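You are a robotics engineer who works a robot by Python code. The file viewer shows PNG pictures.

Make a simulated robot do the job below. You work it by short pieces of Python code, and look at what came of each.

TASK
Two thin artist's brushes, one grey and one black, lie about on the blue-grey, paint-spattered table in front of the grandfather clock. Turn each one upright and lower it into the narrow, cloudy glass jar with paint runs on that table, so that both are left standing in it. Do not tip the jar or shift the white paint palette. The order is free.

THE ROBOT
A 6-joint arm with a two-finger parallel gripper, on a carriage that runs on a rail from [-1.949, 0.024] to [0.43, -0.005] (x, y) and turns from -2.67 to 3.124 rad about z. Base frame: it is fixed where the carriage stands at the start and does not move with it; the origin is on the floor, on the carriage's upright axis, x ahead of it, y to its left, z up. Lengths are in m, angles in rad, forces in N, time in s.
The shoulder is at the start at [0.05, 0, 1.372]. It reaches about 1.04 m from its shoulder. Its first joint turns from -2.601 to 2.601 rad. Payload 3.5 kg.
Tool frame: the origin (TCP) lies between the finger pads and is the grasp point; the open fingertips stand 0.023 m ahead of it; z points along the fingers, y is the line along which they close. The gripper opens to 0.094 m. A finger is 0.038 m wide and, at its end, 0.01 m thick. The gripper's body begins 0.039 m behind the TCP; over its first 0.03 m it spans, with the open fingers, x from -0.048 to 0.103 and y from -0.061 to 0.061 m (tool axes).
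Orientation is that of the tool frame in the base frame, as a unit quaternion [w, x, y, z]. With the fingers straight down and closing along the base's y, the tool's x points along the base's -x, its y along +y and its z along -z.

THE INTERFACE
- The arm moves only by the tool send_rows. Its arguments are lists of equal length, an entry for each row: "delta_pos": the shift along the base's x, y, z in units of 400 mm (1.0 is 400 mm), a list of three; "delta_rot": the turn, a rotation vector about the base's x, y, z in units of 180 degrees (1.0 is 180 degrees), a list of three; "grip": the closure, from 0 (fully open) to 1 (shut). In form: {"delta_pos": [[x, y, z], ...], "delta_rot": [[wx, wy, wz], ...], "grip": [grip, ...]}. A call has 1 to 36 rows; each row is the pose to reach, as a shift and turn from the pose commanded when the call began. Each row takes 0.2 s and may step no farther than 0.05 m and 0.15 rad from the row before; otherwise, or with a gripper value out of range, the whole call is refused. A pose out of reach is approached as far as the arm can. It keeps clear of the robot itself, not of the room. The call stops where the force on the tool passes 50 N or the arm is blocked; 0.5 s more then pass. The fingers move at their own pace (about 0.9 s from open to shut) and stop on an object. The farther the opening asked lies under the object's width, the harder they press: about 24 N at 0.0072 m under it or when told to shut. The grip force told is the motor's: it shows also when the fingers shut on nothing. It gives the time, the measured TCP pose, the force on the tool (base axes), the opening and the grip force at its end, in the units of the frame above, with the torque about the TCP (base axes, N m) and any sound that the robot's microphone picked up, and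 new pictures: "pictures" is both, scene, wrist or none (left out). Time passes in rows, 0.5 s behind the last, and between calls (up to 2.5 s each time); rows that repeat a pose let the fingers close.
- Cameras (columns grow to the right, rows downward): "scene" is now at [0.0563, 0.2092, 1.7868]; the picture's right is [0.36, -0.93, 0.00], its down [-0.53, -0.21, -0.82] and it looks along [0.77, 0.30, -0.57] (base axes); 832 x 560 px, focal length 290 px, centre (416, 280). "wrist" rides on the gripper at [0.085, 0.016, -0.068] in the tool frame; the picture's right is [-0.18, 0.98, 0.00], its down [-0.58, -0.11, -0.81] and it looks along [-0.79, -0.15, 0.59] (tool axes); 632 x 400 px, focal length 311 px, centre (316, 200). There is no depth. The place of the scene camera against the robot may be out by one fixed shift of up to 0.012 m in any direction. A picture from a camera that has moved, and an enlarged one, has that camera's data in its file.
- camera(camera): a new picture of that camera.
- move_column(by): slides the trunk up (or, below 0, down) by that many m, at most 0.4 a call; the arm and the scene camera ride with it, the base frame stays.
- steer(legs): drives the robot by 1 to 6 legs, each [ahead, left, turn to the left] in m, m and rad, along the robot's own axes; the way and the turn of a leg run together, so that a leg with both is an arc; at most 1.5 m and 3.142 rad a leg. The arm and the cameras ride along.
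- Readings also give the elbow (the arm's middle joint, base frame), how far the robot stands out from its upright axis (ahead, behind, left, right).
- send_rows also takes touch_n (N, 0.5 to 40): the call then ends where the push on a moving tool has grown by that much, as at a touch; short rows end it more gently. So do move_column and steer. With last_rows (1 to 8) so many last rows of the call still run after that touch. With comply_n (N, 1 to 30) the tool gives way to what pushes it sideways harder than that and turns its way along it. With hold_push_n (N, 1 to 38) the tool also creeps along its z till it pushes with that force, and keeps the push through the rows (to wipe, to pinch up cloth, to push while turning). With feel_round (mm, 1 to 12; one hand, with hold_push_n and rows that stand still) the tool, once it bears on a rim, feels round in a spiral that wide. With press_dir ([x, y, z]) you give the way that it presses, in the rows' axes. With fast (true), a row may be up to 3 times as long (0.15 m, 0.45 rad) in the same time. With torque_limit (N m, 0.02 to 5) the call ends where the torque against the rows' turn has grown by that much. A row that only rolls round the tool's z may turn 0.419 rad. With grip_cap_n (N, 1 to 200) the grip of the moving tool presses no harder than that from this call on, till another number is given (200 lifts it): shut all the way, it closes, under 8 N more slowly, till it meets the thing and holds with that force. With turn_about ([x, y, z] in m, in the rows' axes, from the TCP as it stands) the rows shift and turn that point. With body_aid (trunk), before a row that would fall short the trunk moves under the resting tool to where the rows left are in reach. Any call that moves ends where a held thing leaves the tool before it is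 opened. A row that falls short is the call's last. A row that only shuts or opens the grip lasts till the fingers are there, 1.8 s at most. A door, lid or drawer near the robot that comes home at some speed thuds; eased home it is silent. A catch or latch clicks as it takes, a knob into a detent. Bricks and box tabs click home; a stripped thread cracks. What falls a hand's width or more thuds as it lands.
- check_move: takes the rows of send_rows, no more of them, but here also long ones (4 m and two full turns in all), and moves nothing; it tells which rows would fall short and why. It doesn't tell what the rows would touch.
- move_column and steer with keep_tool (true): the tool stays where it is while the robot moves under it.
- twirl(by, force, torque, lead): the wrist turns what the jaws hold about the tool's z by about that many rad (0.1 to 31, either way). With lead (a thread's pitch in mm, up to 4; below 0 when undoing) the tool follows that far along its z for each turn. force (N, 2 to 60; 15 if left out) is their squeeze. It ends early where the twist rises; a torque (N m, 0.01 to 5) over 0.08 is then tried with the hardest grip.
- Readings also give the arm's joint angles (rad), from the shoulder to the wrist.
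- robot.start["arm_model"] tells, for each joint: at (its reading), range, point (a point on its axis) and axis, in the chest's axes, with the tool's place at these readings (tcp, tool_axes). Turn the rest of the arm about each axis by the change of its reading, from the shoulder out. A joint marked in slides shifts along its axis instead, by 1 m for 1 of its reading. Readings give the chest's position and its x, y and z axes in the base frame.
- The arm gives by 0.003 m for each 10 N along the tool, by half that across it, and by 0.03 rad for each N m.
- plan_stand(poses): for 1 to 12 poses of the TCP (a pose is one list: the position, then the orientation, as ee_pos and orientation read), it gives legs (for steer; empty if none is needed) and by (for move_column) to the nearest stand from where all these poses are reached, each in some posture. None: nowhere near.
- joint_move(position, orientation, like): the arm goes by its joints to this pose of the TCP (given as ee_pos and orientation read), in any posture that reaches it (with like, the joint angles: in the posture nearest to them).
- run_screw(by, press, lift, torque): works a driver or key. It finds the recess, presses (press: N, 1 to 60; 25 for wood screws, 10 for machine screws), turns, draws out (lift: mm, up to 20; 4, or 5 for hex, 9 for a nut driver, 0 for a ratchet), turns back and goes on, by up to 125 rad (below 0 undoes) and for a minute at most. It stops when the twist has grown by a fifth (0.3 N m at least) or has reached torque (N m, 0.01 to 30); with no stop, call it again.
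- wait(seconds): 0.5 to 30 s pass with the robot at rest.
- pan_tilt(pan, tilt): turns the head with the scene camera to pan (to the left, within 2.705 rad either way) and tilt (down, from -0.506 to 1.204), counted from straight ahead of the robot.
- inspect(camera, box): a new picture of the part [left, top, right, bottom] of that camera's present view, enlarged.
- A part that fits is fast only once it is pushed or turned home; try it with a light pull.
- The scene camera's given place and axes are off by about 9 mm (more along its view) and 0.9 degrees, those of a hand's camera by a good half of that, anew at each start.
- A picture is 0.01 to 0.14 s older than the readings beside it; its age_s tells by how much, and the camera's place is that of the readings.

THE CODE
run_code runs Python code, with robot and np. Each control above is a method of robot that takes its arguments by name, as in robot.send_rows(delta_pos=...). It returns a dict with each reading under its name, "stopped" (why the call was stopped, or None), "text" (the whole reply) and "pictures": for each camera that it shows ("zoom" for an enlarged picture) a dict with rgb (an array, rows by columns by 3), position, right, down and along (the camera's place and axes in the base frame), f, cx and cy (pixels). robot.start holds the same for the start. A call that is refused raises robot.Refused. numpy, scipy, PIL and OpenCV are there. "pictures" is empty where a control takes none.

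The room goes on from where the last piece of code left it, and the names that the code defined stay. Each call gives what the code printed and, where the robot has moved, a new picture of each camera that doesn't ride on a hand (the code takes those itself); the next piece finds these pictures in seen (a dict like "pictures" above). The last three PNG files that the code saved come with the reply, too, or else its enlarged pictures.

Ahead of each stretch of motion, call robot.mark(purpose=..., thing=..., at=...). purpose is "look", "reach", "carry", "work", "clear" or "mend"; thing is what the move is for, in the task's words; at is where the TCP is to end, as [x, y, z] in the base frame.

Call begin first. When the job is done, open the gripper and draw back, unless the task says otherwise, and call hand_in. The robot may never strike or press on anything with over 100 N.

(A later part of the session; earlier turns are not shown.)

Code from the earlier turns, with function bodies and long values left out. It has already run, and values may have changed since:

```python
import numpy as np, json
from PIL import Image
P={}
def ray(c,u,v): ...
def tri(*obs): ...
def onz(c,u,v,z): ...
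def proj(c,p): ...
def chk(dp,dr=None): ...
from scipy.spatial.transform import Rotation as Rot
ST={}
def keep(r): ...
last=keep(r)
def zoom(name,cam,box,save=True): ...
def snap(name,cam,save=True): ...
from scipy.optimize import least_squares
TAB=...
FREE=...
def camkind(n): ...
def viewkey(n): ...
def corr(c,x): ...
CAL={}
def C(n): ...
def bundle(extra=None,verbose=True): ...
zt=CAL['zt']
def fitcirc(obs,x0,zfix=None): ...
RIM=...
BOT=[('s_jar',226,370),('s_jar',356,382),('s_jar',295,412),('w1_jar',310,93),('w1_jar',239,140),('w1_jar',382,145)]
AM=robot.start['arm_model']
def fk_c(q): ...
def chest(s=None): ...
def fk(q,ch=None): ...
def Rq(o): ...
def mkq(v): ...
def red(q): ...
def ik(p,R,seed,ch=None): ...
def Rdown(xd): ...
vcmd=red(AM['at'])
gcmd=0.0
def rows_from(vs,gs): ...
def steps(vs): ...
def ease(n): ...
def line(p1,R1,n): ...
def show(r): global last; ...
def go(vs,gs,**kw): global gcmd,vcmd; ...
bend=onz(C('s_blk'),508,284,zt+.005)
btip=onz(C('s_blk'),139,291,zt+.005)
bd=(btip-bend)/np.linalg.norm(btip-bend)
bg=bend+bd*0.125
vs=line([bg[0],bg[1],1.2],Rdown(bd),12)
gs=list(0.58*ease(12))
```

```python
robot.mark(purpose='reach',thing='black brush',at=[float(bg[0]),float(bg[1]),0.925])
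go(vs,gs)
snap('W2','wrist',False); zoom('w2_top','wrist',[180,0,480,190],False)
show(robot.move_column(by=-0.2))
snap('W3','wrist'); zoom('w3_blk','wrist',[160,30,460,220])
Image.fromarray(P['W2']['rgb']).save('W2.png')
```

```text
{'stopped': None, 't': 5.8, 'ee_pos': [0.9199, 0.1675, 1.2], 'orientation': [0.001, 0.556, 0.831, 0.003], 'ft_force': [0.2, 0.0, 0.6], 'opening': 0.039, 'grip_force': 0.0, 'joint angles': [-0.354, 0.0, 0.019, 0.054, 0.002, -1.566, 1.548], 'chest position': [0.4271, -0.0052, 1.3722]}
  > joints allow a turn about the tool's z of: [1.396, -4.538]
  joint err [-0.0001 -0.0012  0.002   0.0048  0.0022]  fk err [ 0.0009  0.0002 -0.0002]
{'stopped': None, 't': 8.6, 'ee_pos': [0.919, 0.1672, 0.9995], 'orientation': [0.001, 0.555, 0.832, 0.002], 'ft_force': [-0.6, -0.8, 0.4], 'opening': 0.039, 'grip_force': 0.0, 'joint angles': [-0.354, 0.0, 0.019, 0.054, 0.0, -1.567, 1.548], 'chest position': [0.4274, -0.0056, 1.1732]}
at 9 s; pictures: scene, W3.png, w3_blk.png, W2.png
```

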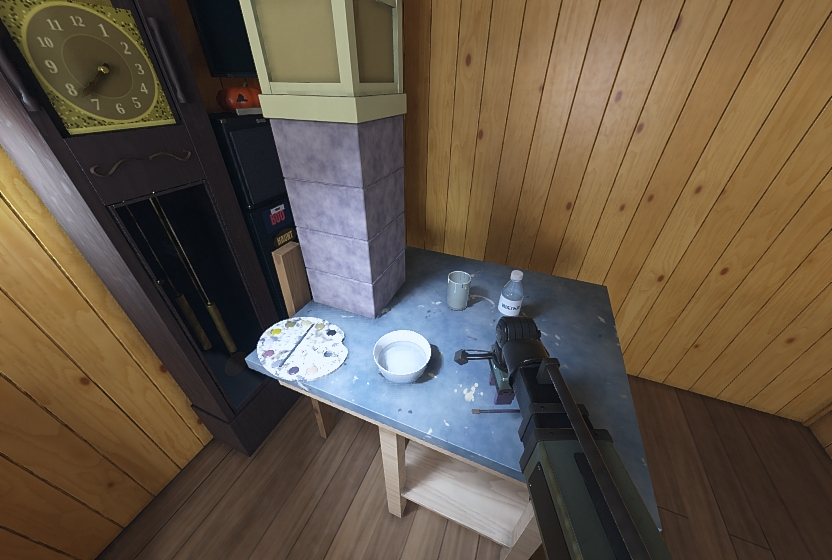

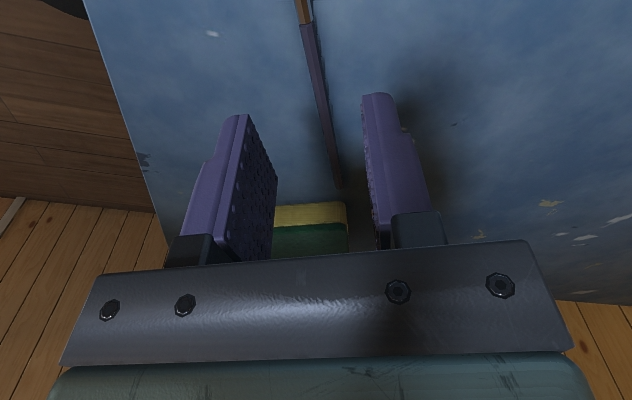

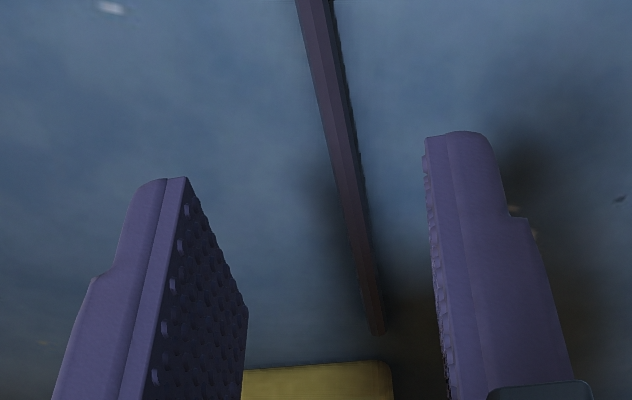

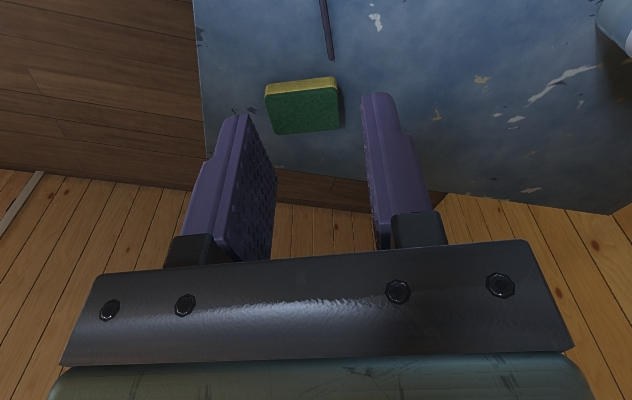

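```python
zoom('w3_top','wrist',[190,0,390,127])
zoom('s3_blk','scene',[430,350,550,431])
Image.fromarray(P['w2_top']['rgb']).save('w2_top.png')
zoom('s3_jar','scene',[415,255,535,336],False)
zoom('s3_pal','scene',[240,305,360,386],False)
zoom('w3_right','wrist',[432,110,632,250],False)
for n in ('w3_top','s3_blk','w2_top','W2','W3','s3_jar','s3_pal','w3_right'):
    c=C(n);h,wd=P[n]['rgb'].shape[:2]
    print(n,{k:tuple(np.round(proj(c,p)).astype(int).tolist()) for k,p in CAL['pts'].items() if (p-c['position'])@c['along']>0 and 0<=proj(c,p)[0]<wd and 0<=proj(c,p)[1]<h})
```

```text
w3_top {}
s3_blk {'b': (178, 280), 'd': (214, 244), 'a': (320, 240), 'c': (359, 301), 'e': (184, 148), 'ws': (250, 533), 'k2': (766, 18), 'k3': (315, 6), 'btip': (289, 421)}
w2_top {'g': (158, 232)}
W2 {'g': (255, 110), 'k2': (486, 79)}
W3 {'g': (233, 230), 'k2': (553, 203)}
s3_jar {'j1': (97, 389), 'j2': (78, 429), 'j3': (102, 420), 'j4': (132, 251), 'j5': (141, 369), 'j6': (526, 480), 'j7': (191, 405), 'j8': (322, 122), 'k1': (781, 290), 'lilac': (277, 262), 'yrun': (229, 225), 'brun': (326, 228), 'cap': (708, 124)}
s3_pal {'cornerL': (37, 371), 'purple': (375, 451), 'olive': (351, 136), 'lgreen': (460, 125), 'yellow': (254, 182), 'gend': (281, 423), 'gtip': (510, 133)}
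w3_right {'k2': (407, 264)}
at 9 s; pictures: w3_top.png, s3_blk.png, w2_top.png
```

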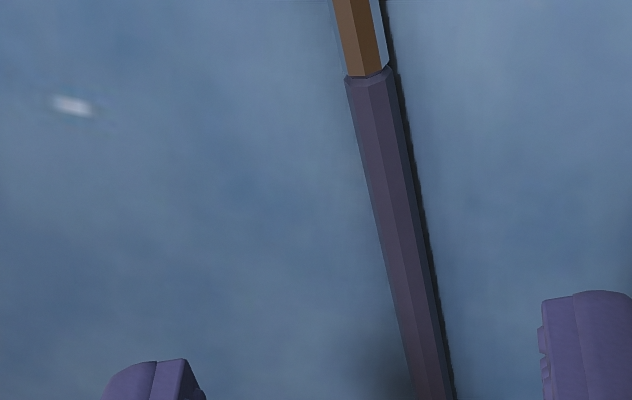

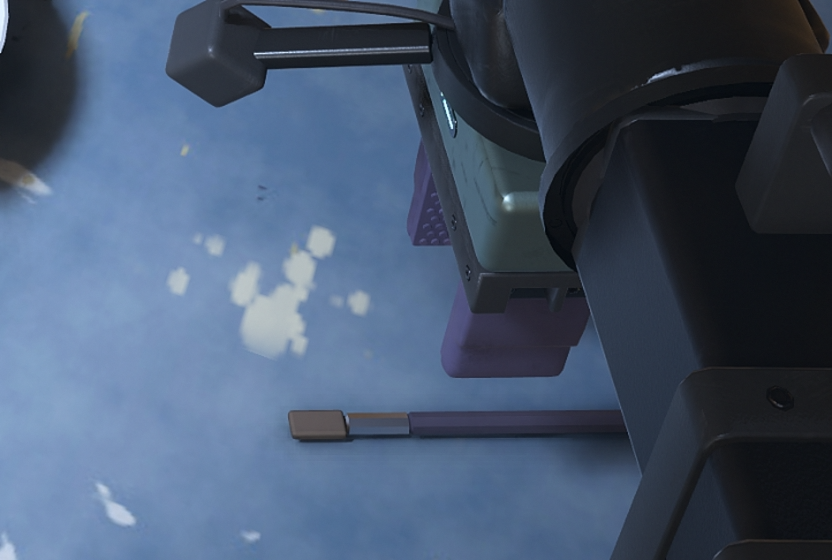

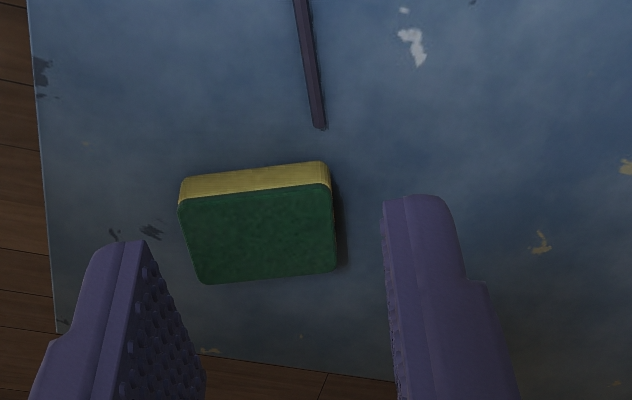

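```python
for n in ('s3_jar','s3_pal','w3_right'): Image.fromarray(P[n]['rgb']).save(n+'.png')
```

```text
at 9 s; pictures: s3_jar.png, s3_pal.png, w3_right.png
```

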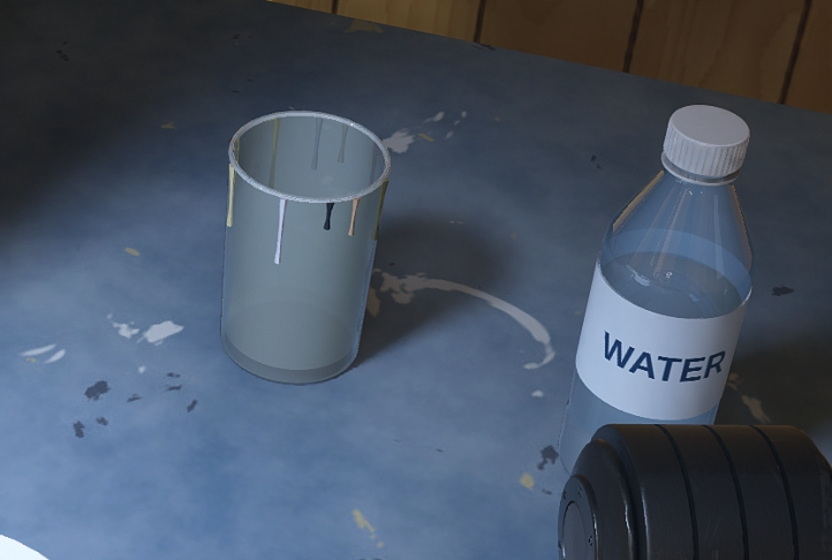

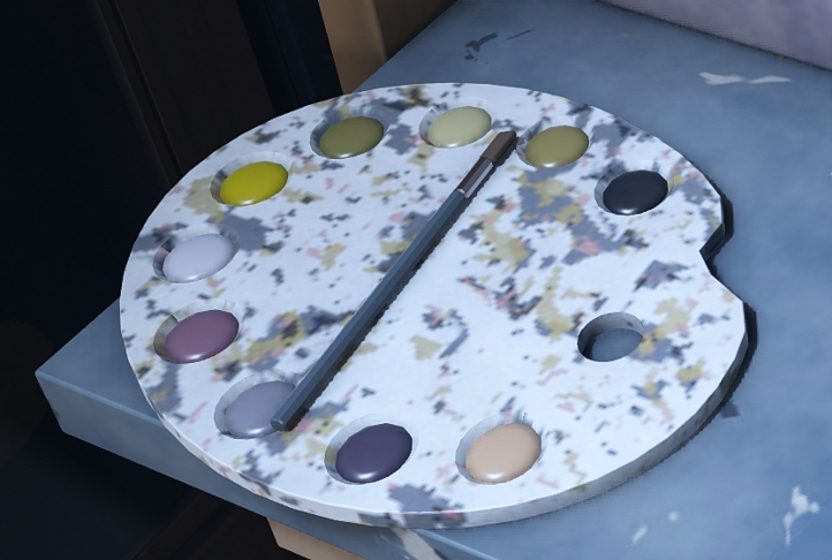

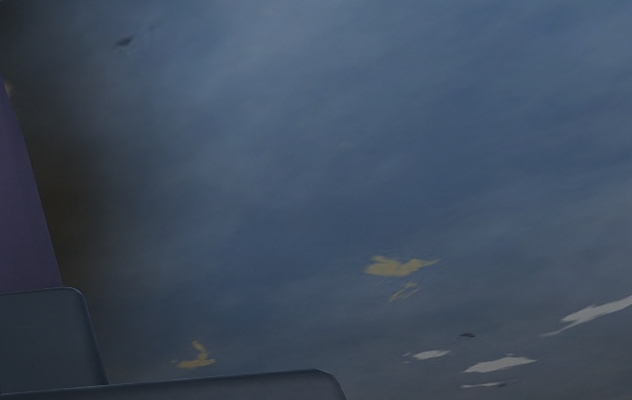

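```python
TAB['f']=[('s_blk',251,376),('w3_top',72,105)]
for k,u,v in [('b',178,281),('d',214,245),('a',320,241),('c',359,302),('e',185,150),('ws',251,537)]: TAB[k].append(('s3_blk',u,v))
FREE['btip'].append(('s3_blk',289,422))
TAB['g'].append(('w2_top',152,232))
TAB['td']=[('s_blk',349,163),('w3_right',124,42),('w2_top',472,2)]
TAB['tw']=[('s_blk',365,214),('w2_top',404,10)]
for k,u,v in [('j1',97,390),('j2',79,429),('j3',102,421),('j4',132,251),('j5',141,369),('j6',527,481),('j7',191,406),('k1',782,291)]: TAB[k].append(('s3_jar',u,v))
for k,u,v in [('lilac',277,262),('yrun',229,225),('brun',327,229),('cap',708,125)]: FREE[k].append(('s3_jar',u,v))
TAB['cornerL'].append(('s3_pal',36,373))
for k,u,v in [('purple',374,452),('olive',351,136),('lgreen',460,126),('yellow',254,183),('gend',281,424),('gtip',509,133)]: FREE[k].append(('s3_pal',u,v))
FREE['bend']=[('s_blk',508,284),('w2_top',319,126),('w3_blk',377,331)]
FREE['bferr']=[('s_blk',229,285),('s3_blk',409,418),('w3_top',364,78)]
bundle(); zt=CAL['zt']
def tool(s=None):
    s=s or last;return np.array(s['ee_pos']),Rq(s['orientation'])
def totool(p,s=None):
    o,R=tool(s);return R.T@(np.array(p)-o)
for k in ('bend','bferr','btip'): print(k,totool(CAL['pts'][k]))
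print('axis',totool(onz(C('w3_top'),370,80,zt+.0045)),totool(onz(C('w3_top'),433,398,zt+.0045)))
print('edges',totool(onz(C('w3_top'),345,84,zt+.0045)),totool(onz(C('w3_top'),394,76,zt+.0045)))
def camtool(n):
    o,R=tool(ST[n]);c=C(n);return dict(c,position=R.T@(c['position']-o),right=R.T@c['right'],down=R.T@c['down'],along=R.T@c['along'])
for n,u,v in [('w3_blk',187,177),('w3_blk',425,138),('W1',180,125),('W1',446,82),('w3_blk',248,307),('W1',221,185)]:
    print(n,onz(camtool(n),u,v,0.023))
RIM+=[('s3_jar',228,148),('s3_jar',391,164),('s3_jar',303,111),('s3_jar',315,203)]
print(fitcirc(RIM,[1.3,.37,1.02,.04]))
```

```text
scene [-0.0044  0.0133 -0.0121  0.0024  0.0106 -0.0028] [0.0023 0.0035 0.0024 0.0022 0.0022 0.0021]
wrist [ 0.0019  0.0007 -0.0014 -0.0022 -0.0012  0.0006] [0.0012 0.0026 0.0022 0.0023 0.0024 0.0021]
zt 0.9011567719267748 0.00337987758416945
  res gtip w_pal [ 3.0074 -0.4117]
lilac [1.2552 0.3691 0.9803] [0.0029 0.0016 0.0039]
yrun [1.2728 0.3993 0.9829] [0.0034 0.0017 0.0041]
brun [1.2605 0.3474 1.0034] [0.0028 0.0017 0.0038]
purple [0.8282 0.7124 0.9072] [0.0022 0.0021 0.0042]
olive [0.9704 0.8488 0.9091] [0.0029 0.0028 0.0044]
lgreen [0.9966 0.8058 0.9084] [0.003  0.0026 0.0044]
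yellow [0.9289 0.8692 0.9084] [0.0029 0.003  0.0046]
gend [0.8206 0.7508 0.9156] [0.0022 0.0023 0.0042]
gtip [0.9946 0.773  0.917 ] [0.0029 0.0025 0.0044]
btip [0.8974 0.2207 0.9043] [0.0016 0.0011 0.0038]
cap [1.2622 0.1866 1.1035] [0.0075 0.0018 0.0057]
bend [0.9647 0.0547 0.9046] [0.0013 0.0014 0.0036]
bferr [0.9123 0.1809 0.9083] [0.001  0.0011 0.0035]
bend [-0.1214 -0.0014  0.0948]
bferr [ 0.0152 -0.0013  0.0912]
btip [0.0577 0.0002 0.0953]
axis [ 0.0135 -0.0007  0.0938] [-0.053  -0.001   0.0938]
edges [ 0.0137 -0.0048  0.0938] [0.0134 0.0032 0.0939]
w3_blk [ 0.0181 -0.0207  0.023 ]
w3_blk [0.0184 0.021  0.023 ]
W1 [ 0.0181 -0.0465  0.023 ]
W1 [0.0184 0.0496 0.023 ]
w3_blk [-0.0177 -0.02    0.023 ]
W1 [-0.0186 -0.0467  0.023 ]
(array([1.2951, 0.367 , 1.0204, 0.041 ]), np.float64(0.0010068059221717066))
at 9 s; pictures: none, as the robot has not moved
```

```python
show(robot.move_column(by=-0.0752,touch_n=3))
snap('W4','wrist'); zoom('w4_blk','wrist',[190,40,430,192]); zoom('s4_blk','scene',[440,345,540,412])
```

```text
{'stopped': None, 't': 13.7, 'ee_pos': [0.9195, 0.1692, 0.9261], 'orientation': [0.001, 0.555, 0.832, 0.002], 'ft_force': [-0.3, 0.5, -0.3], 'opening': 0.039, 'grip_force': 0.1, 'joint angles': [-0.354, 0.0, 0.021, 0.054, 0.0, -1.567, 1.548], 'chest position': [0.4271, -0.0044, 1.0974]}
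at 14 s; pictures: scene, W4.png, w4_blk.png, s4_blk.png
```

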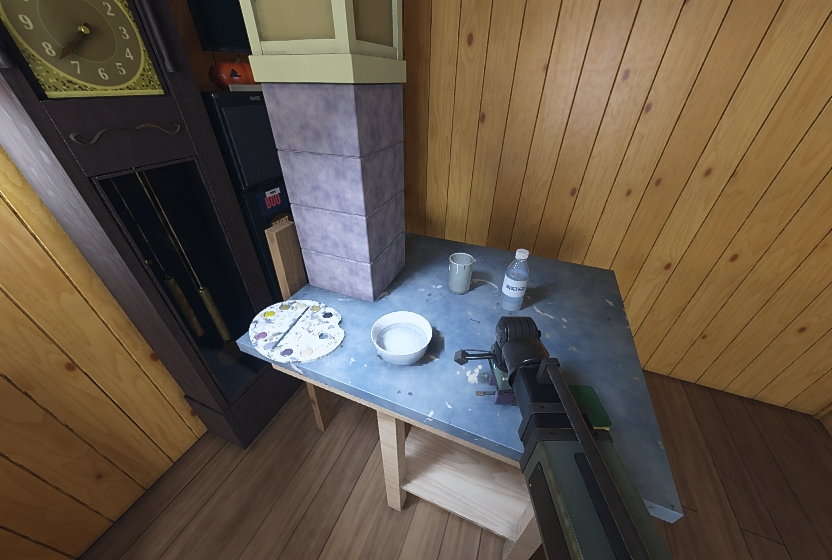

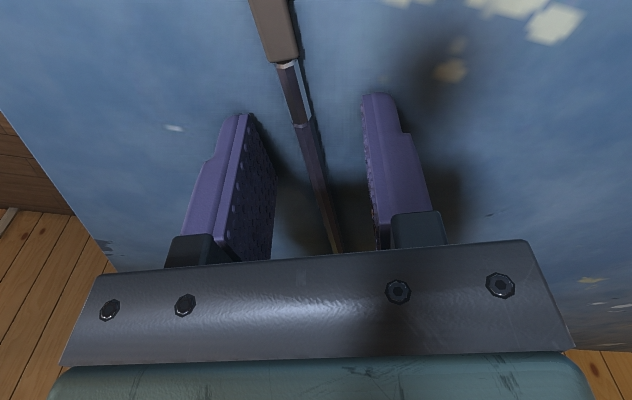

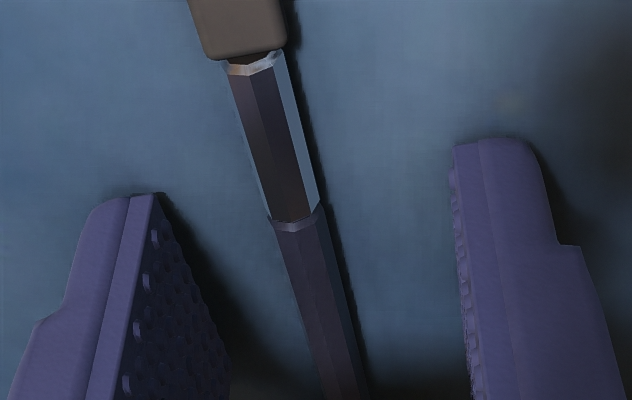

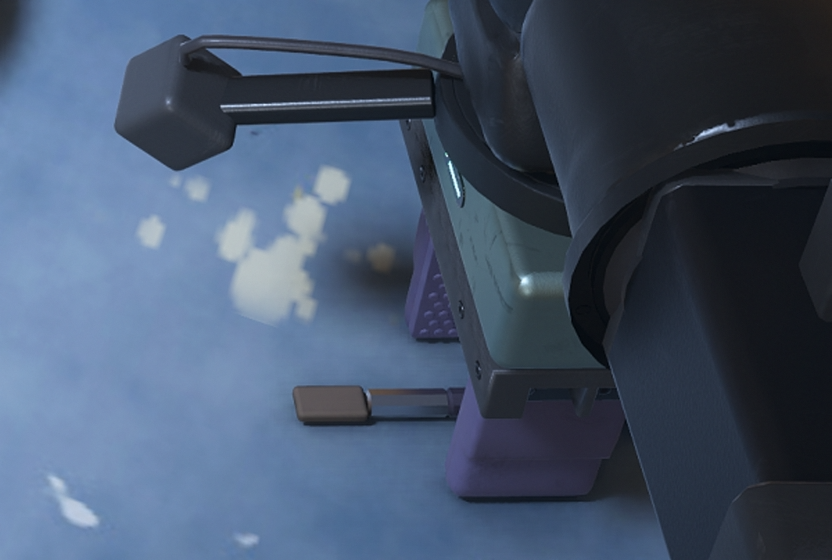

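```python
for k,u,v in [('f',174,128),('c',451,71),('a',555,24),('td',489,214)]: TAB[k].append(('W4',u,v))
for k,u,v in [('b',151,231),('d',197,188),('a',332,184),('c',382,258),('ws',246,540)]: TAB[k].append(('s4_blk',u,v))
FREE['bferr'].append(('w4_blk',292,229))
bundle(); zt=CAL['zt']
for k in ('f','c','a','bferr','bend'): print(k,totool(CAL['pts'][k]))
for n,u,v in [('w4_blk',155,193),('w4_blk',454,146)]: print(onz(camtool(n),u,v,0.023))
print(fk(mkq(vcmd))[0])
```

```text
scene [-0.0046  0.0128 -0.0123  0.0021  0.0107 -0.0028] [0.0021 0.0034 0.0023 0.0021 0.0021 0.0021]
wrist [ 0.0021  0.0005 -0.0018 -0.0027 -0.0016  0.0007] [0.0011 0.0026 0.0021 0.002  0.0024 0.002 ]
zt 0.9013071304919343 0.003290148236294443
  res gtip w_pal [ 2.9975 -0.4533]
lilac [1.2551 0.3691 0.9804] [0.0029 0.0016 0.0039]
yrun [1.2727 0.3993 0.983 ] [0.0034 0.0016 0.004 ]
brun [1.2603 0.3474 1.0035] [0.0028 0.0016 0.0038]
purple [0.8281 0.7125 0.9074] [0.0021 0.0021 0.0042]
olive [0.9703 0.8488 0.9093] [0.0029 0.0027 0.0043]
lgreen [0.9965 0.8058 0.9086] [0.0029 0.0026 0.0043]
yellow [0.9288 0.8693 0.9085] [0.0028 0.003  0.0046]
gend [0.8204 0.7509 0.9158] [0.0022 0.0023 0.0041]
gtip [0.9944 0.773  0.9172] [0.0029 0.0025 0.0043]
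btip [0.8972 0.2208 0.9044] [0.0016 0.0011 0.0037]
cap [1.2621 0.1866 1.1036] [0.0075 0.0017 0.0057]
bend [0.9645 0.0547 0.9049] [0.0013 0.0014 0.0035]
bferr [0.9121 0.1809 0.9094] [0.001  0.0011 0.0033]
f [ 0.0153 -0.0525  0.0246]
c [0.0202 0.0494 0.025 ]
a [0.03   0.0766 0.0251]
bferr [ 0.0137 -0.0024  0.0167]
bend [-0.123  -0.0025  0.0211]
[ 0.0178 -0.0209  0.023 ]
[0.0178 0.0201 0.023 ]
[0.919  0.1681 0.9254]
at 14 s; pictures: none, as the robot has not moved
```

```python
show(robot.move_column(by=-0.0012,touch_n=2))
go([vcmd],[1.0])
snap('W5','wrist'); zoom('w5_blk','wrist',[190,20,430,172])
```

```text
{'stopped': None, 't': 14.2, 'ee_pos': [0.9192, 0.168, 0.9245], 'orientation': [0.001, 0.555, 0.832, 0.002], 'ft_force': [-0.6, -0.1, 0.7], 'opening': 0.039, 'grip_force': 0.1, 'joint angles': [-0.354, 0.0, 0.021, 0.054, 0.0, -1.567, 1.548], 'chest position': [0.4268, -0.0058, 1.0969]}
{'stopped': None, 't': 15.0, 'ee_pos': [0.9192, 0.168, 0.9246], 'orientation': [0.001, 0.555, 0.832, 0.002], 'ft_force': [0.6, 0.6, 1.2], 'opening': 0.007, 'grip_force': 23.8, 'joint angles': [-0.354, 0.0, 0.021, 0.054, 0.002, -1.567, 1.548], 'chest position': [0.4268, -0.0058, 1.097]}
  > mean force: [0.0, 0.04, 0.26]
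  > joints allow a turn about the tool's z of: [1.396, -4.538]
  joint err [-0.0001  0.0008  0.002   0.0038  0.0022]  fk err [ 0.0005  0.0013 -0.0004]
at 15 s; pictures: scene, W5.png, w5_blk.png
```

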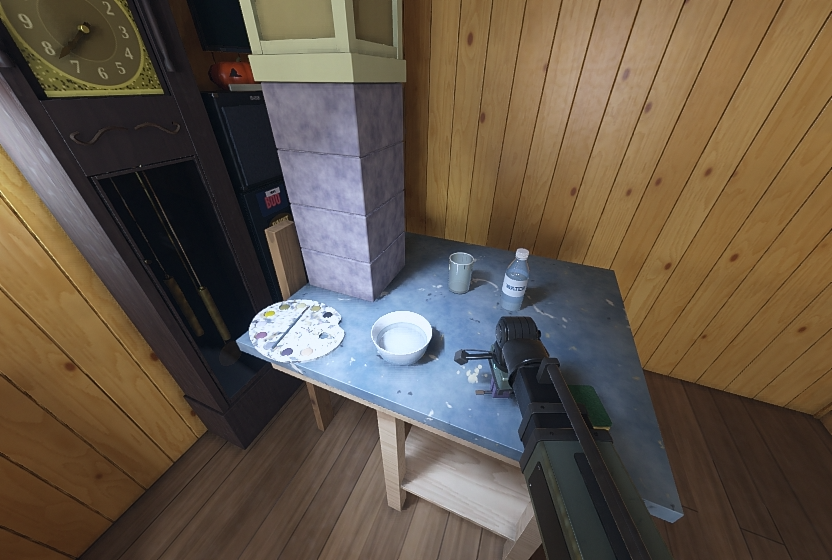

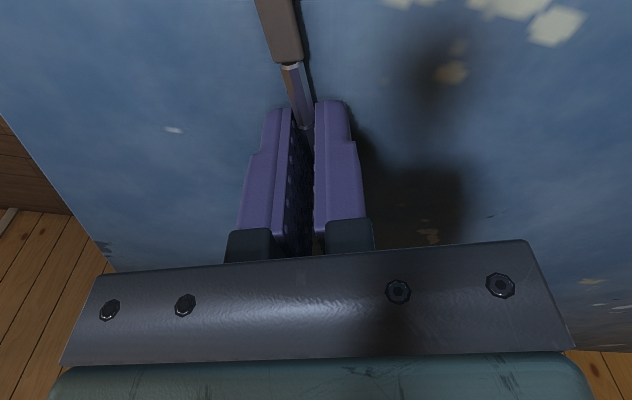

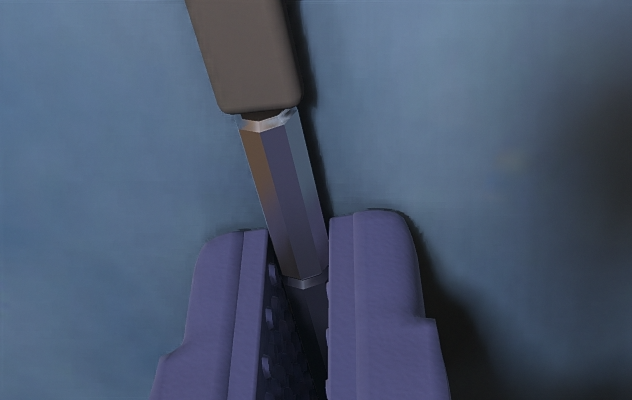

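```python
JX,_=fitcirc(RIM,[1.3,.37,1.02,.04]);J=JX[:3];print(JX)
def Rins(psi,th,roll=0):
    h=np.array([np.cos(psi),np.sin(psi),0]);up=np.array([0,0,1.])
    z=np.cos(th)*h-np.sin(th)*up;x=np.sin(th)*h+np.cos(th)*up
    return np.c_[x,np.cross(z,x),z]@Rot.from_rotvec([0,0,roll]).as_matrix()
psi=np.radians(30);th=np.radians(14)
h=np.array([np.cos(psi),np.sin(psi),0]);l=np.array([-h[1],h[0],0])
T1=J-0.004*h+0.004*l;T1[2]=1.042
v1,dz=ik(T1,Rins(psi,th),np.array([-0.4,0.3,0.4,-0.3,2.7]));print(v1,dz)
lift=dz+0.14
c,M=chest();chL=(c+[0,0,lift],M)
def sm(t): t=np.clip(t,0,1);return 3*t*t-2*t**3
n=24;t=np.arange(1,n+1)/n
sw=0.3*np.clip(t/0.85,0,1)+0.7*sm(t/0.85);se=sm((t-0.15)/0.85);sy=sm(t)
vs=[vcmd+(v1-vcmd)*np.array([sy[i],se[i],sw[i],sw[i],sw[i]]) for i in range(n)]
print(lift,steps(vs))
for v in vs:
    p,R=fk(mkq(v),chL);e=p+R@[-0.123,0,0.0195];print(p,e,round(np.linalg.norm(e[:2]-[1.262,0.187]),3),round(np.linalg.norm(e[:2]-J[:2]),3))
print(robot.check_move(**rows_from(vs,[1]*n))['text'])
```

```text
[1.2949 0.367  1.0205 0.041 ]
[-0.3928  0.3285  0.4285 -0.2692  2.6991] -0.013390455993686379
0.12660954400631363 (np.float64(0.030268161020418967), 0.12785901829003277)
[0.9222 0.1697 1.0517] [0.9674 0.0555 1.0312] 0.323 0.452
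[0.9273 0.1743 1.052 ] [0.9694 0.0592 1.0297] 0.319 0.448
[0.9338 0.1802 1.0528] [0.9718 0.0642 1.0279] 0.315 0.443
[0.9418 0.1873 1.0543] [0.9749 0.0707 1.0258] 0.31 0.436
[0.9534 0.1964 1.0568] [0.981  0.0796 1.0234] 0.301 0.426
[0.9686 0.2073 1.0604] [0.9902 0.0911 1.021 ] 0.288 0.411
[0.987  0.2195 1.0653] [1.0024 0.1051 1.0186] 0.272 0.393
[1.0078 0.2327 1.0716] [1.0172 0.1214 1.0165] 0.253 0.371
[1.0306 0.2465 1.0792] [1.0342 0.1398 1.015 ] 0.233 0.346
[1.0547 0.2603 1.088 ] [1.0532 0.1599 1.0143] 0.211 0.318
[1.0796 0.2739 1.0979] [1.0738 0.1814 1.0147] 0.188 0.289
[1.1048 0.287  1.1085] [1.0956 0.2038 1.0163] 0.167 0.258
[1.1297 0.2992 1.1196] [1.1182 0.2264 1.0192] 0.149 0.226
[1.154  0.3104 1.1308] [1.1411 0.2488 1.0233] 0.136 0.194
[1.1773 0.3206 1.1417] [1.1639 0.2703 1.0285] 0.129 0.163
[1.1991 0.3296 1.1519] [1.1859 0.2905 1.0345] 0.128 0.133
[1.2193 0.3377 1.1613] [1.2068 0.3088 1.0408] 0.134 0.106
[1.2374 0.3448 1.1693] [1.2258 0.3249 1.0469] 0.143 0.081
[1.2532 0.3509 1.1759] [1.2427 0.3385 1.0524] 0.153 0.059
[1.2665 0.3563 1.1806] [1.2569 0.3493 1.0567] 0.162 0.042
[1.2764 0.3612 1.182 ] [1.267  0.3558 1.0579] 0.169 0.03
[1.2834 0.3651 1.182 ] [1.274  0.3597 1.0579] 0.173 0.022
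[1.2879 0.3676 1.182 ] [1.2785 0.3622 1.0579] 0.176 0.017
[1.2894 0.3685 1.182 ] [1.28   0.363  1.0579] 0.177 0.015
every row is in reach
at 15 s; pictures: scene
```

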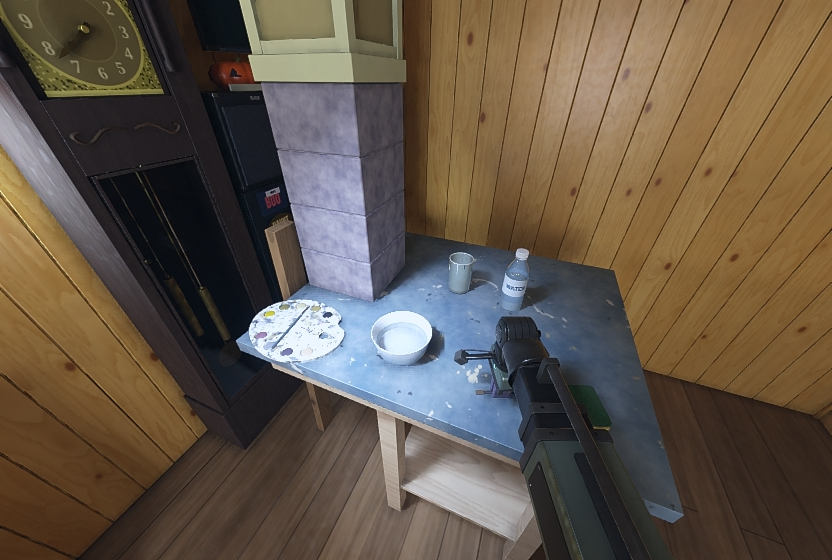

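```python
robot.mark(purpose='carry',thing='black brush',at=[float(a) for a in T1])
show(robot.move_column(by=float(lift)))
if last['opening']>0.005 and not last['stopped']:
    go(vs,[1.0]*n)
snap('W6','wrist'); zoom('w6_blk','wrist',[190,20,430,172]); 
snap('S6','scene',False);u,v=proj(C('S6'),J+[0,0,0.04]);zoom('s6_jar','scene',[int(u-75),int(v-55),int(u+75),int(v+46)])
```

```text
{'stopped': None, 't': 17.0, 'ee_pos': [0.9181, 0.1679, 1.0497], 'orientation': [0.0, 0.555, 0.832, 0.002], 'ft_force': [0.2, 0.0, 0.4], 'opening': 0.0061, 'grip_force': 24.3, 'joint angles': [-0.354, 0.0, 0.021, 0.054, 0.002, -1.567, 1.548], 'chest position': [0.4279, -0.0049, 1.222]}
{'stopped': None, 't': 19.8, 'ee_pos': [1.09, 0.2807, 1.0995], 'orientation': [-0.012, 0.757, 0.53, 0.382], 'ft_force': [-1.0, -0.7, -0.1], 'opening': 0.0061, 'grip_force': 23.9, 'joint angles': [-0.374, 0.0, 0.063, 0.094, 0.246, -0.819, 2.21], 'chest position': [0.4279, -0.0049, 1.2225]}
  > out of reach, approached as far as the arm can: row 12 (row 12: the arm can't take that pose from this posture; short by 0.02 m and 0.087 rad)
  > joints allow a turn about the tool's z of: [0.698, -5.236]
  joint err [ 0.0188 -0.1715 -0.1825 -0.5498 -0.4891]  fk err [-0.2005 -0.0887 -0.0814]
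at 20 s; pictures: scene, W6.png, w6_blk.png, s6_jar.png
```

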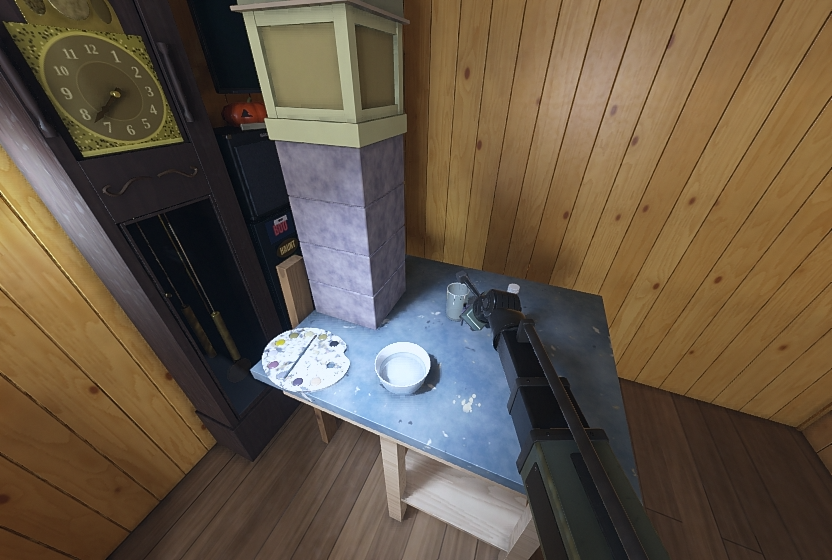

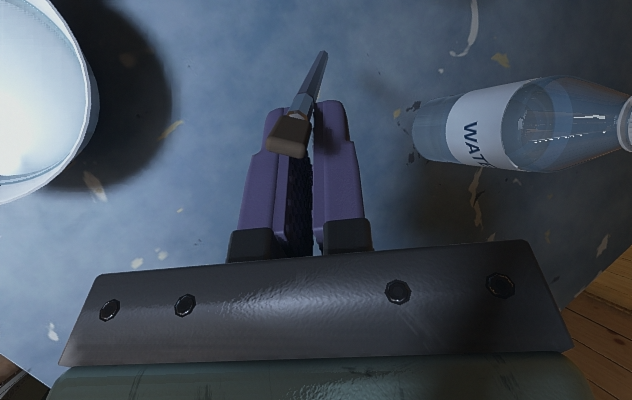

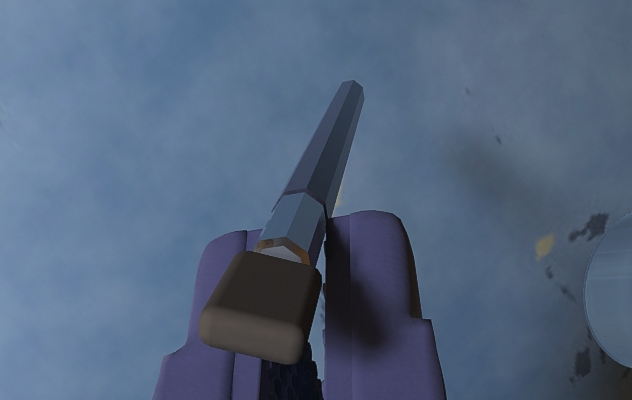

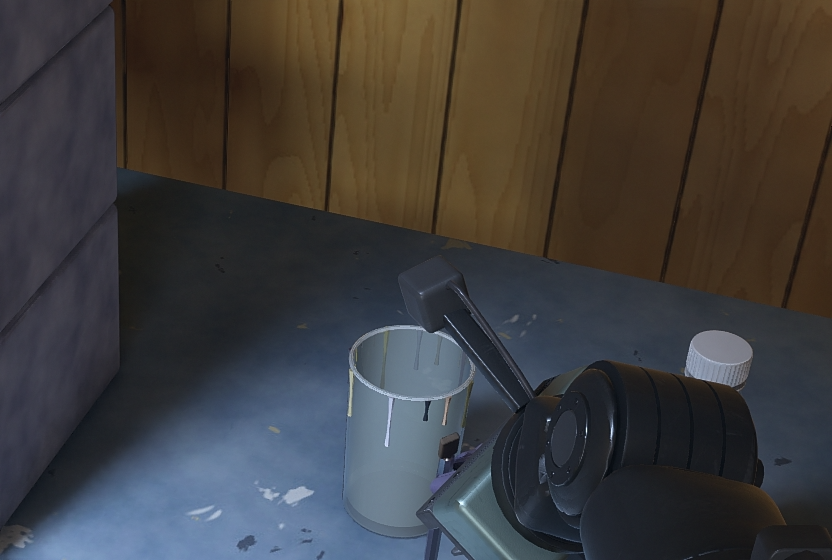

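```python
ct=camtool('w6_blk')
for u,v in [(353,88),(301,205),(284,256),(253,335)]:
    o,d=ray(ct,u,v);print(o+d*(-o[1]/d[1]),d)
o,R=tool();print(o,R,'gravity in tool',R.T@[0,0,-1])
u,v=proj(C('S6'),o+R@[0.015,0,0.02]+[0,0,-0.05]);zoom('s6_blk','scene',[int(u-52),int(v-35),int(u+52),int(v+35)])
zoom('w6_z','wrist',[255,75,360,141])
zoom('w6_z2','wrist',[265,40,370,106])
```

```text
[-0.0409  0.      0.164 ] [-0.4763 -0.0665  0.8768]
[0.0164 0.     0.0293] [-0.5676 -0.1435  0.8107]
[0.0239 0.     0.0089] [-0.608  -0.1719  0.7751]
[ 0.0333  0.     -0.0142] [-0.6665 -0.2214  0.7118]
[1.09   0.2807 1.0995] [[ 0.1464  0.8116  0.5656]
 [ 0.7932 -0.4379  0.4231]
 [ 0.5911  0.3867 -0.7079]] gravity in tool [-0.5911 -0.3867  0.7079]
at 20 s; pictures: s6_blk.png, w6_z.png, w6_z2.png
```

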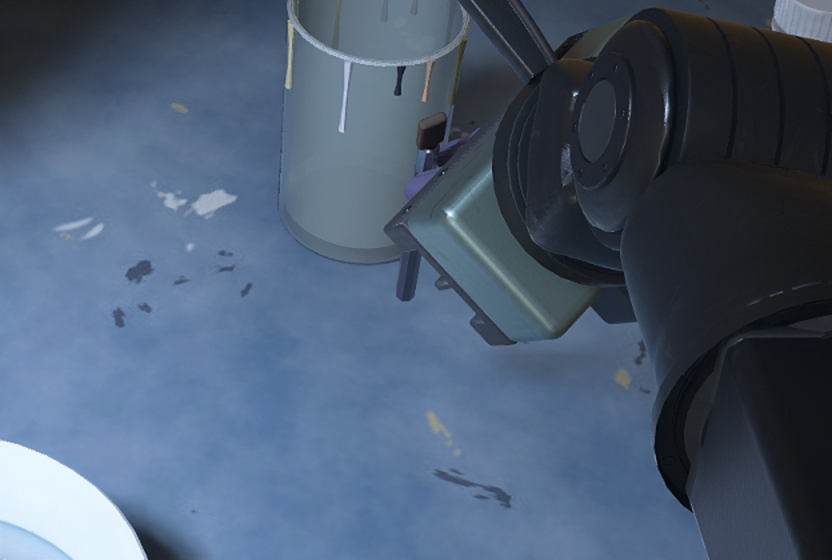

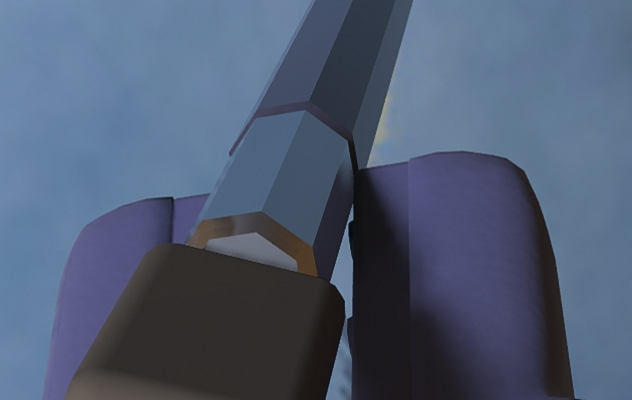

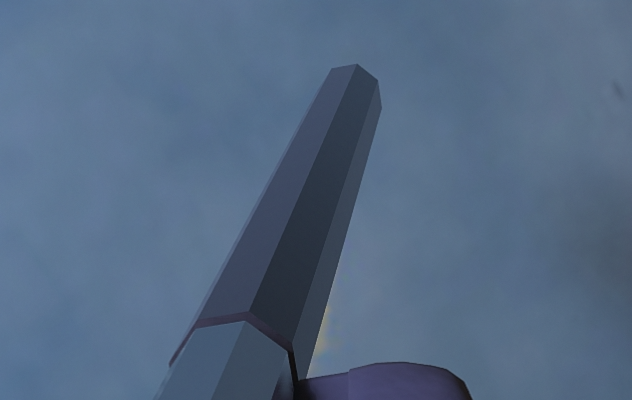

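```python
for k,u,v in [('j1',139,271),('j2',119,317),('j3',144,308),('j4',179,107),('j5',190,247),('j7',246,289),('j6',622,379)]: TAB[k].append(('s6_blk',u,v))
TAB['j6'].append(('w6_blk',545,246))
FREE['e6']=[('s6_blk',405,297),('w6_z2',355,95)];FREE['t6']=[('s6_blk',431,119),('w6_blk',253,335)]
bundle()
e6=totool(CAL['pts']['e6']);t6=totool(CAL['pts']['t6']);d6=(t6-e6);L=np.linalg.norm(d6);d6/=L
print(e6,t6,L,d6,np.degrees(np.arctan2(-d6[2],d6[0])))
for s in (0.13,0.137,0.147,0.158): print(s,e6+d6*s)
print('world dir',tool()[1]@d6)
print(last)
```

```text
scene [-0.0045  0.0144 -0.0114  0.0023  0.0119 -0.0018] [0.0018 0.0024 0.0015 0.0019 0.0018 0.0017]
wrist [ 0.0016 -0.     -0.0004 -0.002  -0.0033  0.0015] [0.0009 0.0014 0.0013 0.0019 0.0019 0.0017]
zt 0.8998959957418199 0.0018665262793845798
  res gtip w_pal [ 3.1454 -0.3967]
lilac [1.2552 0.3676 0.9788] [0.0028 0.001  0.0027]
yrun [1.2728 0.3978 0.9815] [0.0033 0.001  0.003 ]
brun [1.2605 0.3459 1.0019] [0.0027 0.001  0.0025]
purple [0.8287 0.7116 0.906 ] [0.002  0.0019 0.0032]
olive [0.9712 0.8477 0.9078] [0.0027 0.0026 0.0033]
lgreen [0.9973 0.8047 0.9071] [0.0028 0.0025 0.0034]
yellow [0.9297 0.8682 0.9071] [0.0027 0.0029 0.0037]
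gend [0.8212 0.7499 0.9144] [0.002  0.0021 0.0032]
gtip [0.9952 0.7718 0.9157] [0.0028 0.0023 0.0033]
btip [0.897  0.2199 0.903 ] [0.0016 0.0008 0.0026]
cap [1.2618 0.1851 1.102 ] [0.0075 0.0011 0.0049]
bend [0.9638 0.0538 0.9035] [0.0012 0.0011 0.0021]
bferr [0.9117 0.1801 0.908 ] [0.0009 0.0007 0.002 ]
e6 [1.1703 0.317  0.9712] [0.0018 0.0008 0.003 ]
t6 [1.0863 0.3024 1.1324] [0.0014 0.0008 0.0024]
[-0.0353 -0.0003  0.1516] [ 0.0361  0.0002 -0.0162] 0.1824315240467449 [ 0.3913  0.0031 -0.9203] 66.9668202103753
0.13 [0.0156 0.0001 0.032 ]
0.137 [0.0183 0.0001 0.0256]
0.147 [0.0222 0.0001 0.0164]
0.158 [0.0265 0.0001 0.0062]
world dir [-0.4608 -0.0803  0.8839]
{'stopped': None, 't': 19.8, 'ee_pos': [1.09, 0.2807, 1.0995], 'orientation': [-0.012, 0.757, 0.53, 0.382], 'ft_force': [-1.0, -0.7, -0.1], 'ft_torque': [0.05, -0.01, -0.01], 'opening': 0.0061, 'grip_force': 23.9, 'joint angles': [-0.374, 0.0, 0.063, 0.094, 0.246, -0.819, 2.21], 'elbow': [0.902, 0.171, 1.2223], 'out of reach, approached as far as the arm can': "row 12 (row 12: the arm can't take that pose from this posture; short by 0.02 m and 0.087 rad)", "joints allow a turn about the tool's z of": [0.698, -5.236], 'trunk travel left (down, up)': [-0.747, 0.223], 'robot x, y, heading': [0.4232, -0.0054, 0.018], 'stands out': [0.694, 2.589, 0.329, 0.219], 'chest position': [0.4279, -0.0049, 1.2225], 'chest axes': [[0.9999, 0.0166, 0.0], [-0.0166, 0.9999, 0.0], [0.0, 0.0, 1.0]], 'head pan, tilt': [0.37, 0.606]}
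at 20 s; pictures: none, as the robot has not moved
```

```python
vcmd=vs[10]+0.33*(vs[11]-vs[10]);print(vcmd,red(last['joint angles']))
def ok(rows): return robot.check_move(**rows)['text'].startswith('every row')
def zwin(v,rng=np.arange(-0.004,0.0041,0.0005)):
    out=[]
    for dz in rng:
        r=rows_from([v],[gcmd]);r['delta_pos'][0][2]+=dz/0.4
        if ok(r): out.append(round(float(dz)*1000,1))
    return out
print(zwin(vcmd))
JX,_=fitcirc(RIM,[1.3,.37,1.02,.04]);J=JX[:3];print(JX)
psi=np.radians(55);th=np.radians(71)
h=np.array([np.cos(psi),np.sin(psi),0]);R1=Rins(psi,th)
E1=J-0.008*h;E1[2]=0.911
T1=E1-R1@e6
v1,dz=ik(T1,R1,vcmd);print(T1,v1,dz,R1@d6)
lift=dz+0.14;c,M=chest();chL=(c+[0,0,lift],M)
n=14;t=np.arange(1,n+1)/n
vs2=[vcmd+(v1-vcmd)*s for s in sm(t)];print(lift,steps(vs2))
for v in vs2:
    p,R=fk(mkq(v),chL);e=p+R@e6;g=R.T@[0,0,-1];print(p,e,round(np.degrees(np.arctan2(g[2],-g[0])),1))
print(robot.check_move(**rows_from(vs2,[1]*n))['text'])
```

```text
[-0.3717  0.1561  0.2461 -0.8232  2.2082] [-0.374  0.157  0.246 -0.819  2.21 ]
[-2.5, -2.0, -1.5, -1.0, -0.5, 0.0, 0.5, 1.0, 1.5, 2.0, 2.5, 3.0, 3.5]
[1.2949 0.3654 1.019  0.041 ]
[1.2815 0.3455 1.0659] [-0.3584  0.4292  0.1879 -1.2959  2.5306] 0.005997851414344613 [0.0428 0.0559 0.9975]
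0.14599785141434463 (np.float64(0.022156558044805215), 0.060023523488265944)
[1.092  0.2804 1.2454] [1.1708 0.3164 1.116 ] 50.7
[1.1001 0.2835 1.2431] [1.1762 0.3188 1.112 ] 51.4
[1.1125 0.2883 1.2398] [1.1844 0.3225 1.1061] 52.6
[1.1282 0.2943 1.2357] [1.1948 0.327  1.0988] 54.1
[1.1464 0.301  1.2312] [1.2066 0.3318 1.0909] 55.8
[1.1662 0.3081 1.2265] [1.2192 0.3367 1.083 ] 57.8
[1.1867 0.3153 1.222 ] [1.2321 0.3414 1.0754] 60.0
[1.207  0.3221 1.2179] [1.2448 0.3458 1.0687] 62.2
[1.2264 0.3285 1.2142] [1.2568 0.3496 1.063 ] 64.3
[1.2441 0.3341 1.2112] [1.2676 0.3528 1.0585] 66.4
[1.2592 0.3388 1.2089] [1.2769 0.3553 1.0551] 68.2
[1.271  0.3424 1.2072] [1.284  0.3572 1.0528] 69.7
[1.2787 0.3447 1.2062] [1.2887 0.3584 1.0514] 70.7
[1.2815 0.3455 1.2059] [1.2904 0.3588 1.051 ] 71.0
would fall short: row 5, 6, 7, 8, 9, 10, 11, 12 (row 5: the arm can't take that pose from this posture; short by 0.019 m and 0.052 rad; no clear posture reaches the last pose from here; with body_aid the robot looks for a place from which the rows are in reach)
at 20 s; pictures: scene
```

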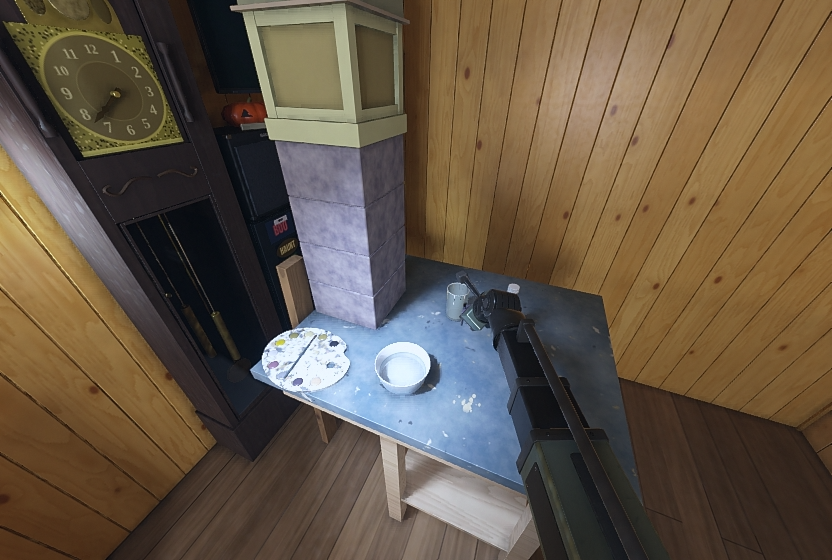

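```python
import time
t0=time.time()
rng=np.arange(-0.001,0.00301,0.00025)
print(zwin(vcmd+[0,0.04,0,0,0],rng))
print(zwin(vs2[3],rng))
print(zwin(vs2[7],rng))
print(zwin(vs2[-1],rng))
print(time.time()-t0)
```

```text
[-1.0, -0.8, -0.5, -0.2, 0.0, 0.2, 0.5, 0.8, 1.0, 1.3, 1.5, 1.7, 2.0, 2.3, 2.5, 2.8, 3.0]
[-1.0, -0.8, -0.5, -0.2, 0.0, 0.2, 0.5, 0.8, 1.0, 1.3, 1.5, 1.7, 2.0, 2.3, 2.5, 2.8]
[-0.5, -0.2, 0.0, 0.2, 0.5, 0.8, 1.0, 1.3, 1.5, 1.7, 2.0, 2.3, 2.5]
[]
13.74296498298645
at 20 s; pictures: scene
```

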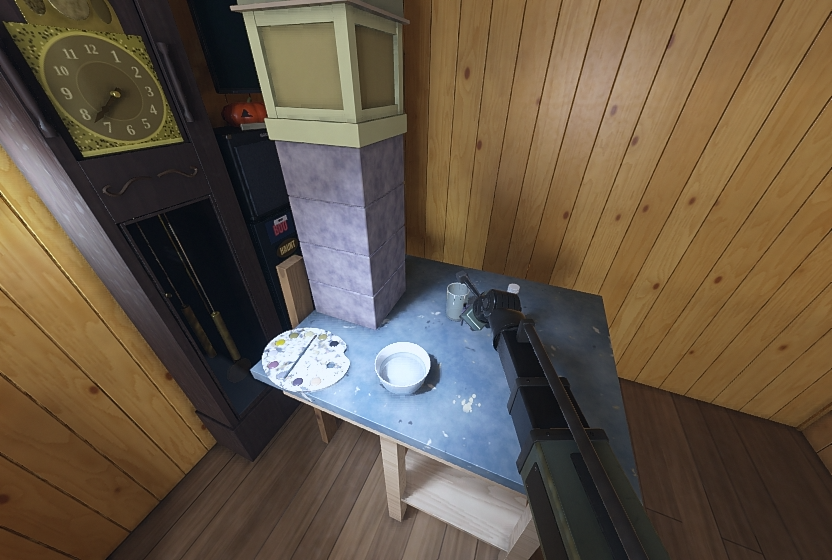

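```python
import copy
def fitrows(vs,gs):
    base=rows_from(vs,gs);n=len(vs);best=None
    for slope in (0,0.001,-0.001,0.002,-0.002):
        good=[]
        for dz in np.arange(-0.004,0.00401,0.0005):
            r=copy.deepcopy(base)
            for i in range(n): r['delta_pos'][i][2]+=float(dz+slope*(i+1)/n)/0.4
            if ok(r): good.append(dz)
        if good and (best is None or len(good)>len(best[1])): best=(slope,good)
        if best and len(best[1])>=3: break
    assert best,'no band'
    slope,good=best;dz=float(np.mean(good));print('  band',slope,np.round(np.array(good)*1000,1))
    for i in range(n): base['delta_pos'][i][2]+=float(dz+slope*(i+1)/n)/0.4
    assert ok(base)
    return base
def go(vs,gs,**kw):
    global vcmd,gcmd
    still=all(np.allclose(v,vcmd) for v in vs)
    rows=rows_from(vs,gs) if still else fitrows(vs,gs)
    r=robot.send_rows(**rows,**kw);show(r);gcmd=gs[-1]
    err=red(last['joint angles'])-vs[-1]
    vcmd=np.array(vs[-1]) if np.abs(err).max()<0.012 else red(last['joint angles'])
    print('  joint err',err,' fk err',np.array(last['ee_pos'])-fk(mkq(vcmd))[0]);return r
_=fitrows(vs2,[1.0]*n)
robot.mark(purpose='carry',thing='black brush',at=[float(a) for a in T1])
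show(robot.move_column(by=float(lift)))
zoom('w7_blk','wrist',[190,20,430,172])
if last['opening']>0.005 and not last['stopped']:
    go(vs2,[1.0]*n)
snap('W8','wrist'); zoom('w8_blk','wrist',[190,20,430,172],False)
snap('S8','scene',False);u,v=proj(C('S8'),J+[0,0,0.04]);zoom('s8_jar','scene',[int(u-75),int(v-55),int(u+75),int(v+46)])
```

```text
band 0 [1.  1.5 2.  2.5 3.  3.5]
{'stopped': None, 't': 21.9, 'ee_pos': [1.0908, 0.2803, 1.2455], 'orientation': [-0.013, 0.756, 0.532, 0.381], 'ft_force': [1.1, -0.5, 0.2], 'opening': 0.0061, 'grip_force': 24.0, 'joint angles': [-0.374, 0.0, 0.063, 0.094, 0.246, -0.82, 2.208], 'chest position': [0.4272, -0.0047, 1.3684]}
  band 0 [-1.5 -1.  -0.5  0.   0.5  1.   1.5]
{'stopped': None, 't': 25.1, 'ee_pos': [1.2808, 0.3464, 1.2052], 'orientation': [-0.076, 0.874, 0.456, 0.15], 'ft_force': [0.0, 0.1, -0.8], 'opening': 0.0061, 'grip_force': 24.4, 'joint angles': [-0.36, 0.0, 0.201, 0.229, 0.19, -1.29, 2.529], 'chest position': [0.4271, -0.0048, 1.3685]}
  > joints allow a turn about the tool's z of: [0.349, -5.411]
  joint err [-0.0016  0.0008  0.0021  0.0059 -0.0016]  fk err [ 0.0001  0.0008 -0.0007]
at 25 s; pictures: scene, w7_blk.png, W8.png, s8_jar.png
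```

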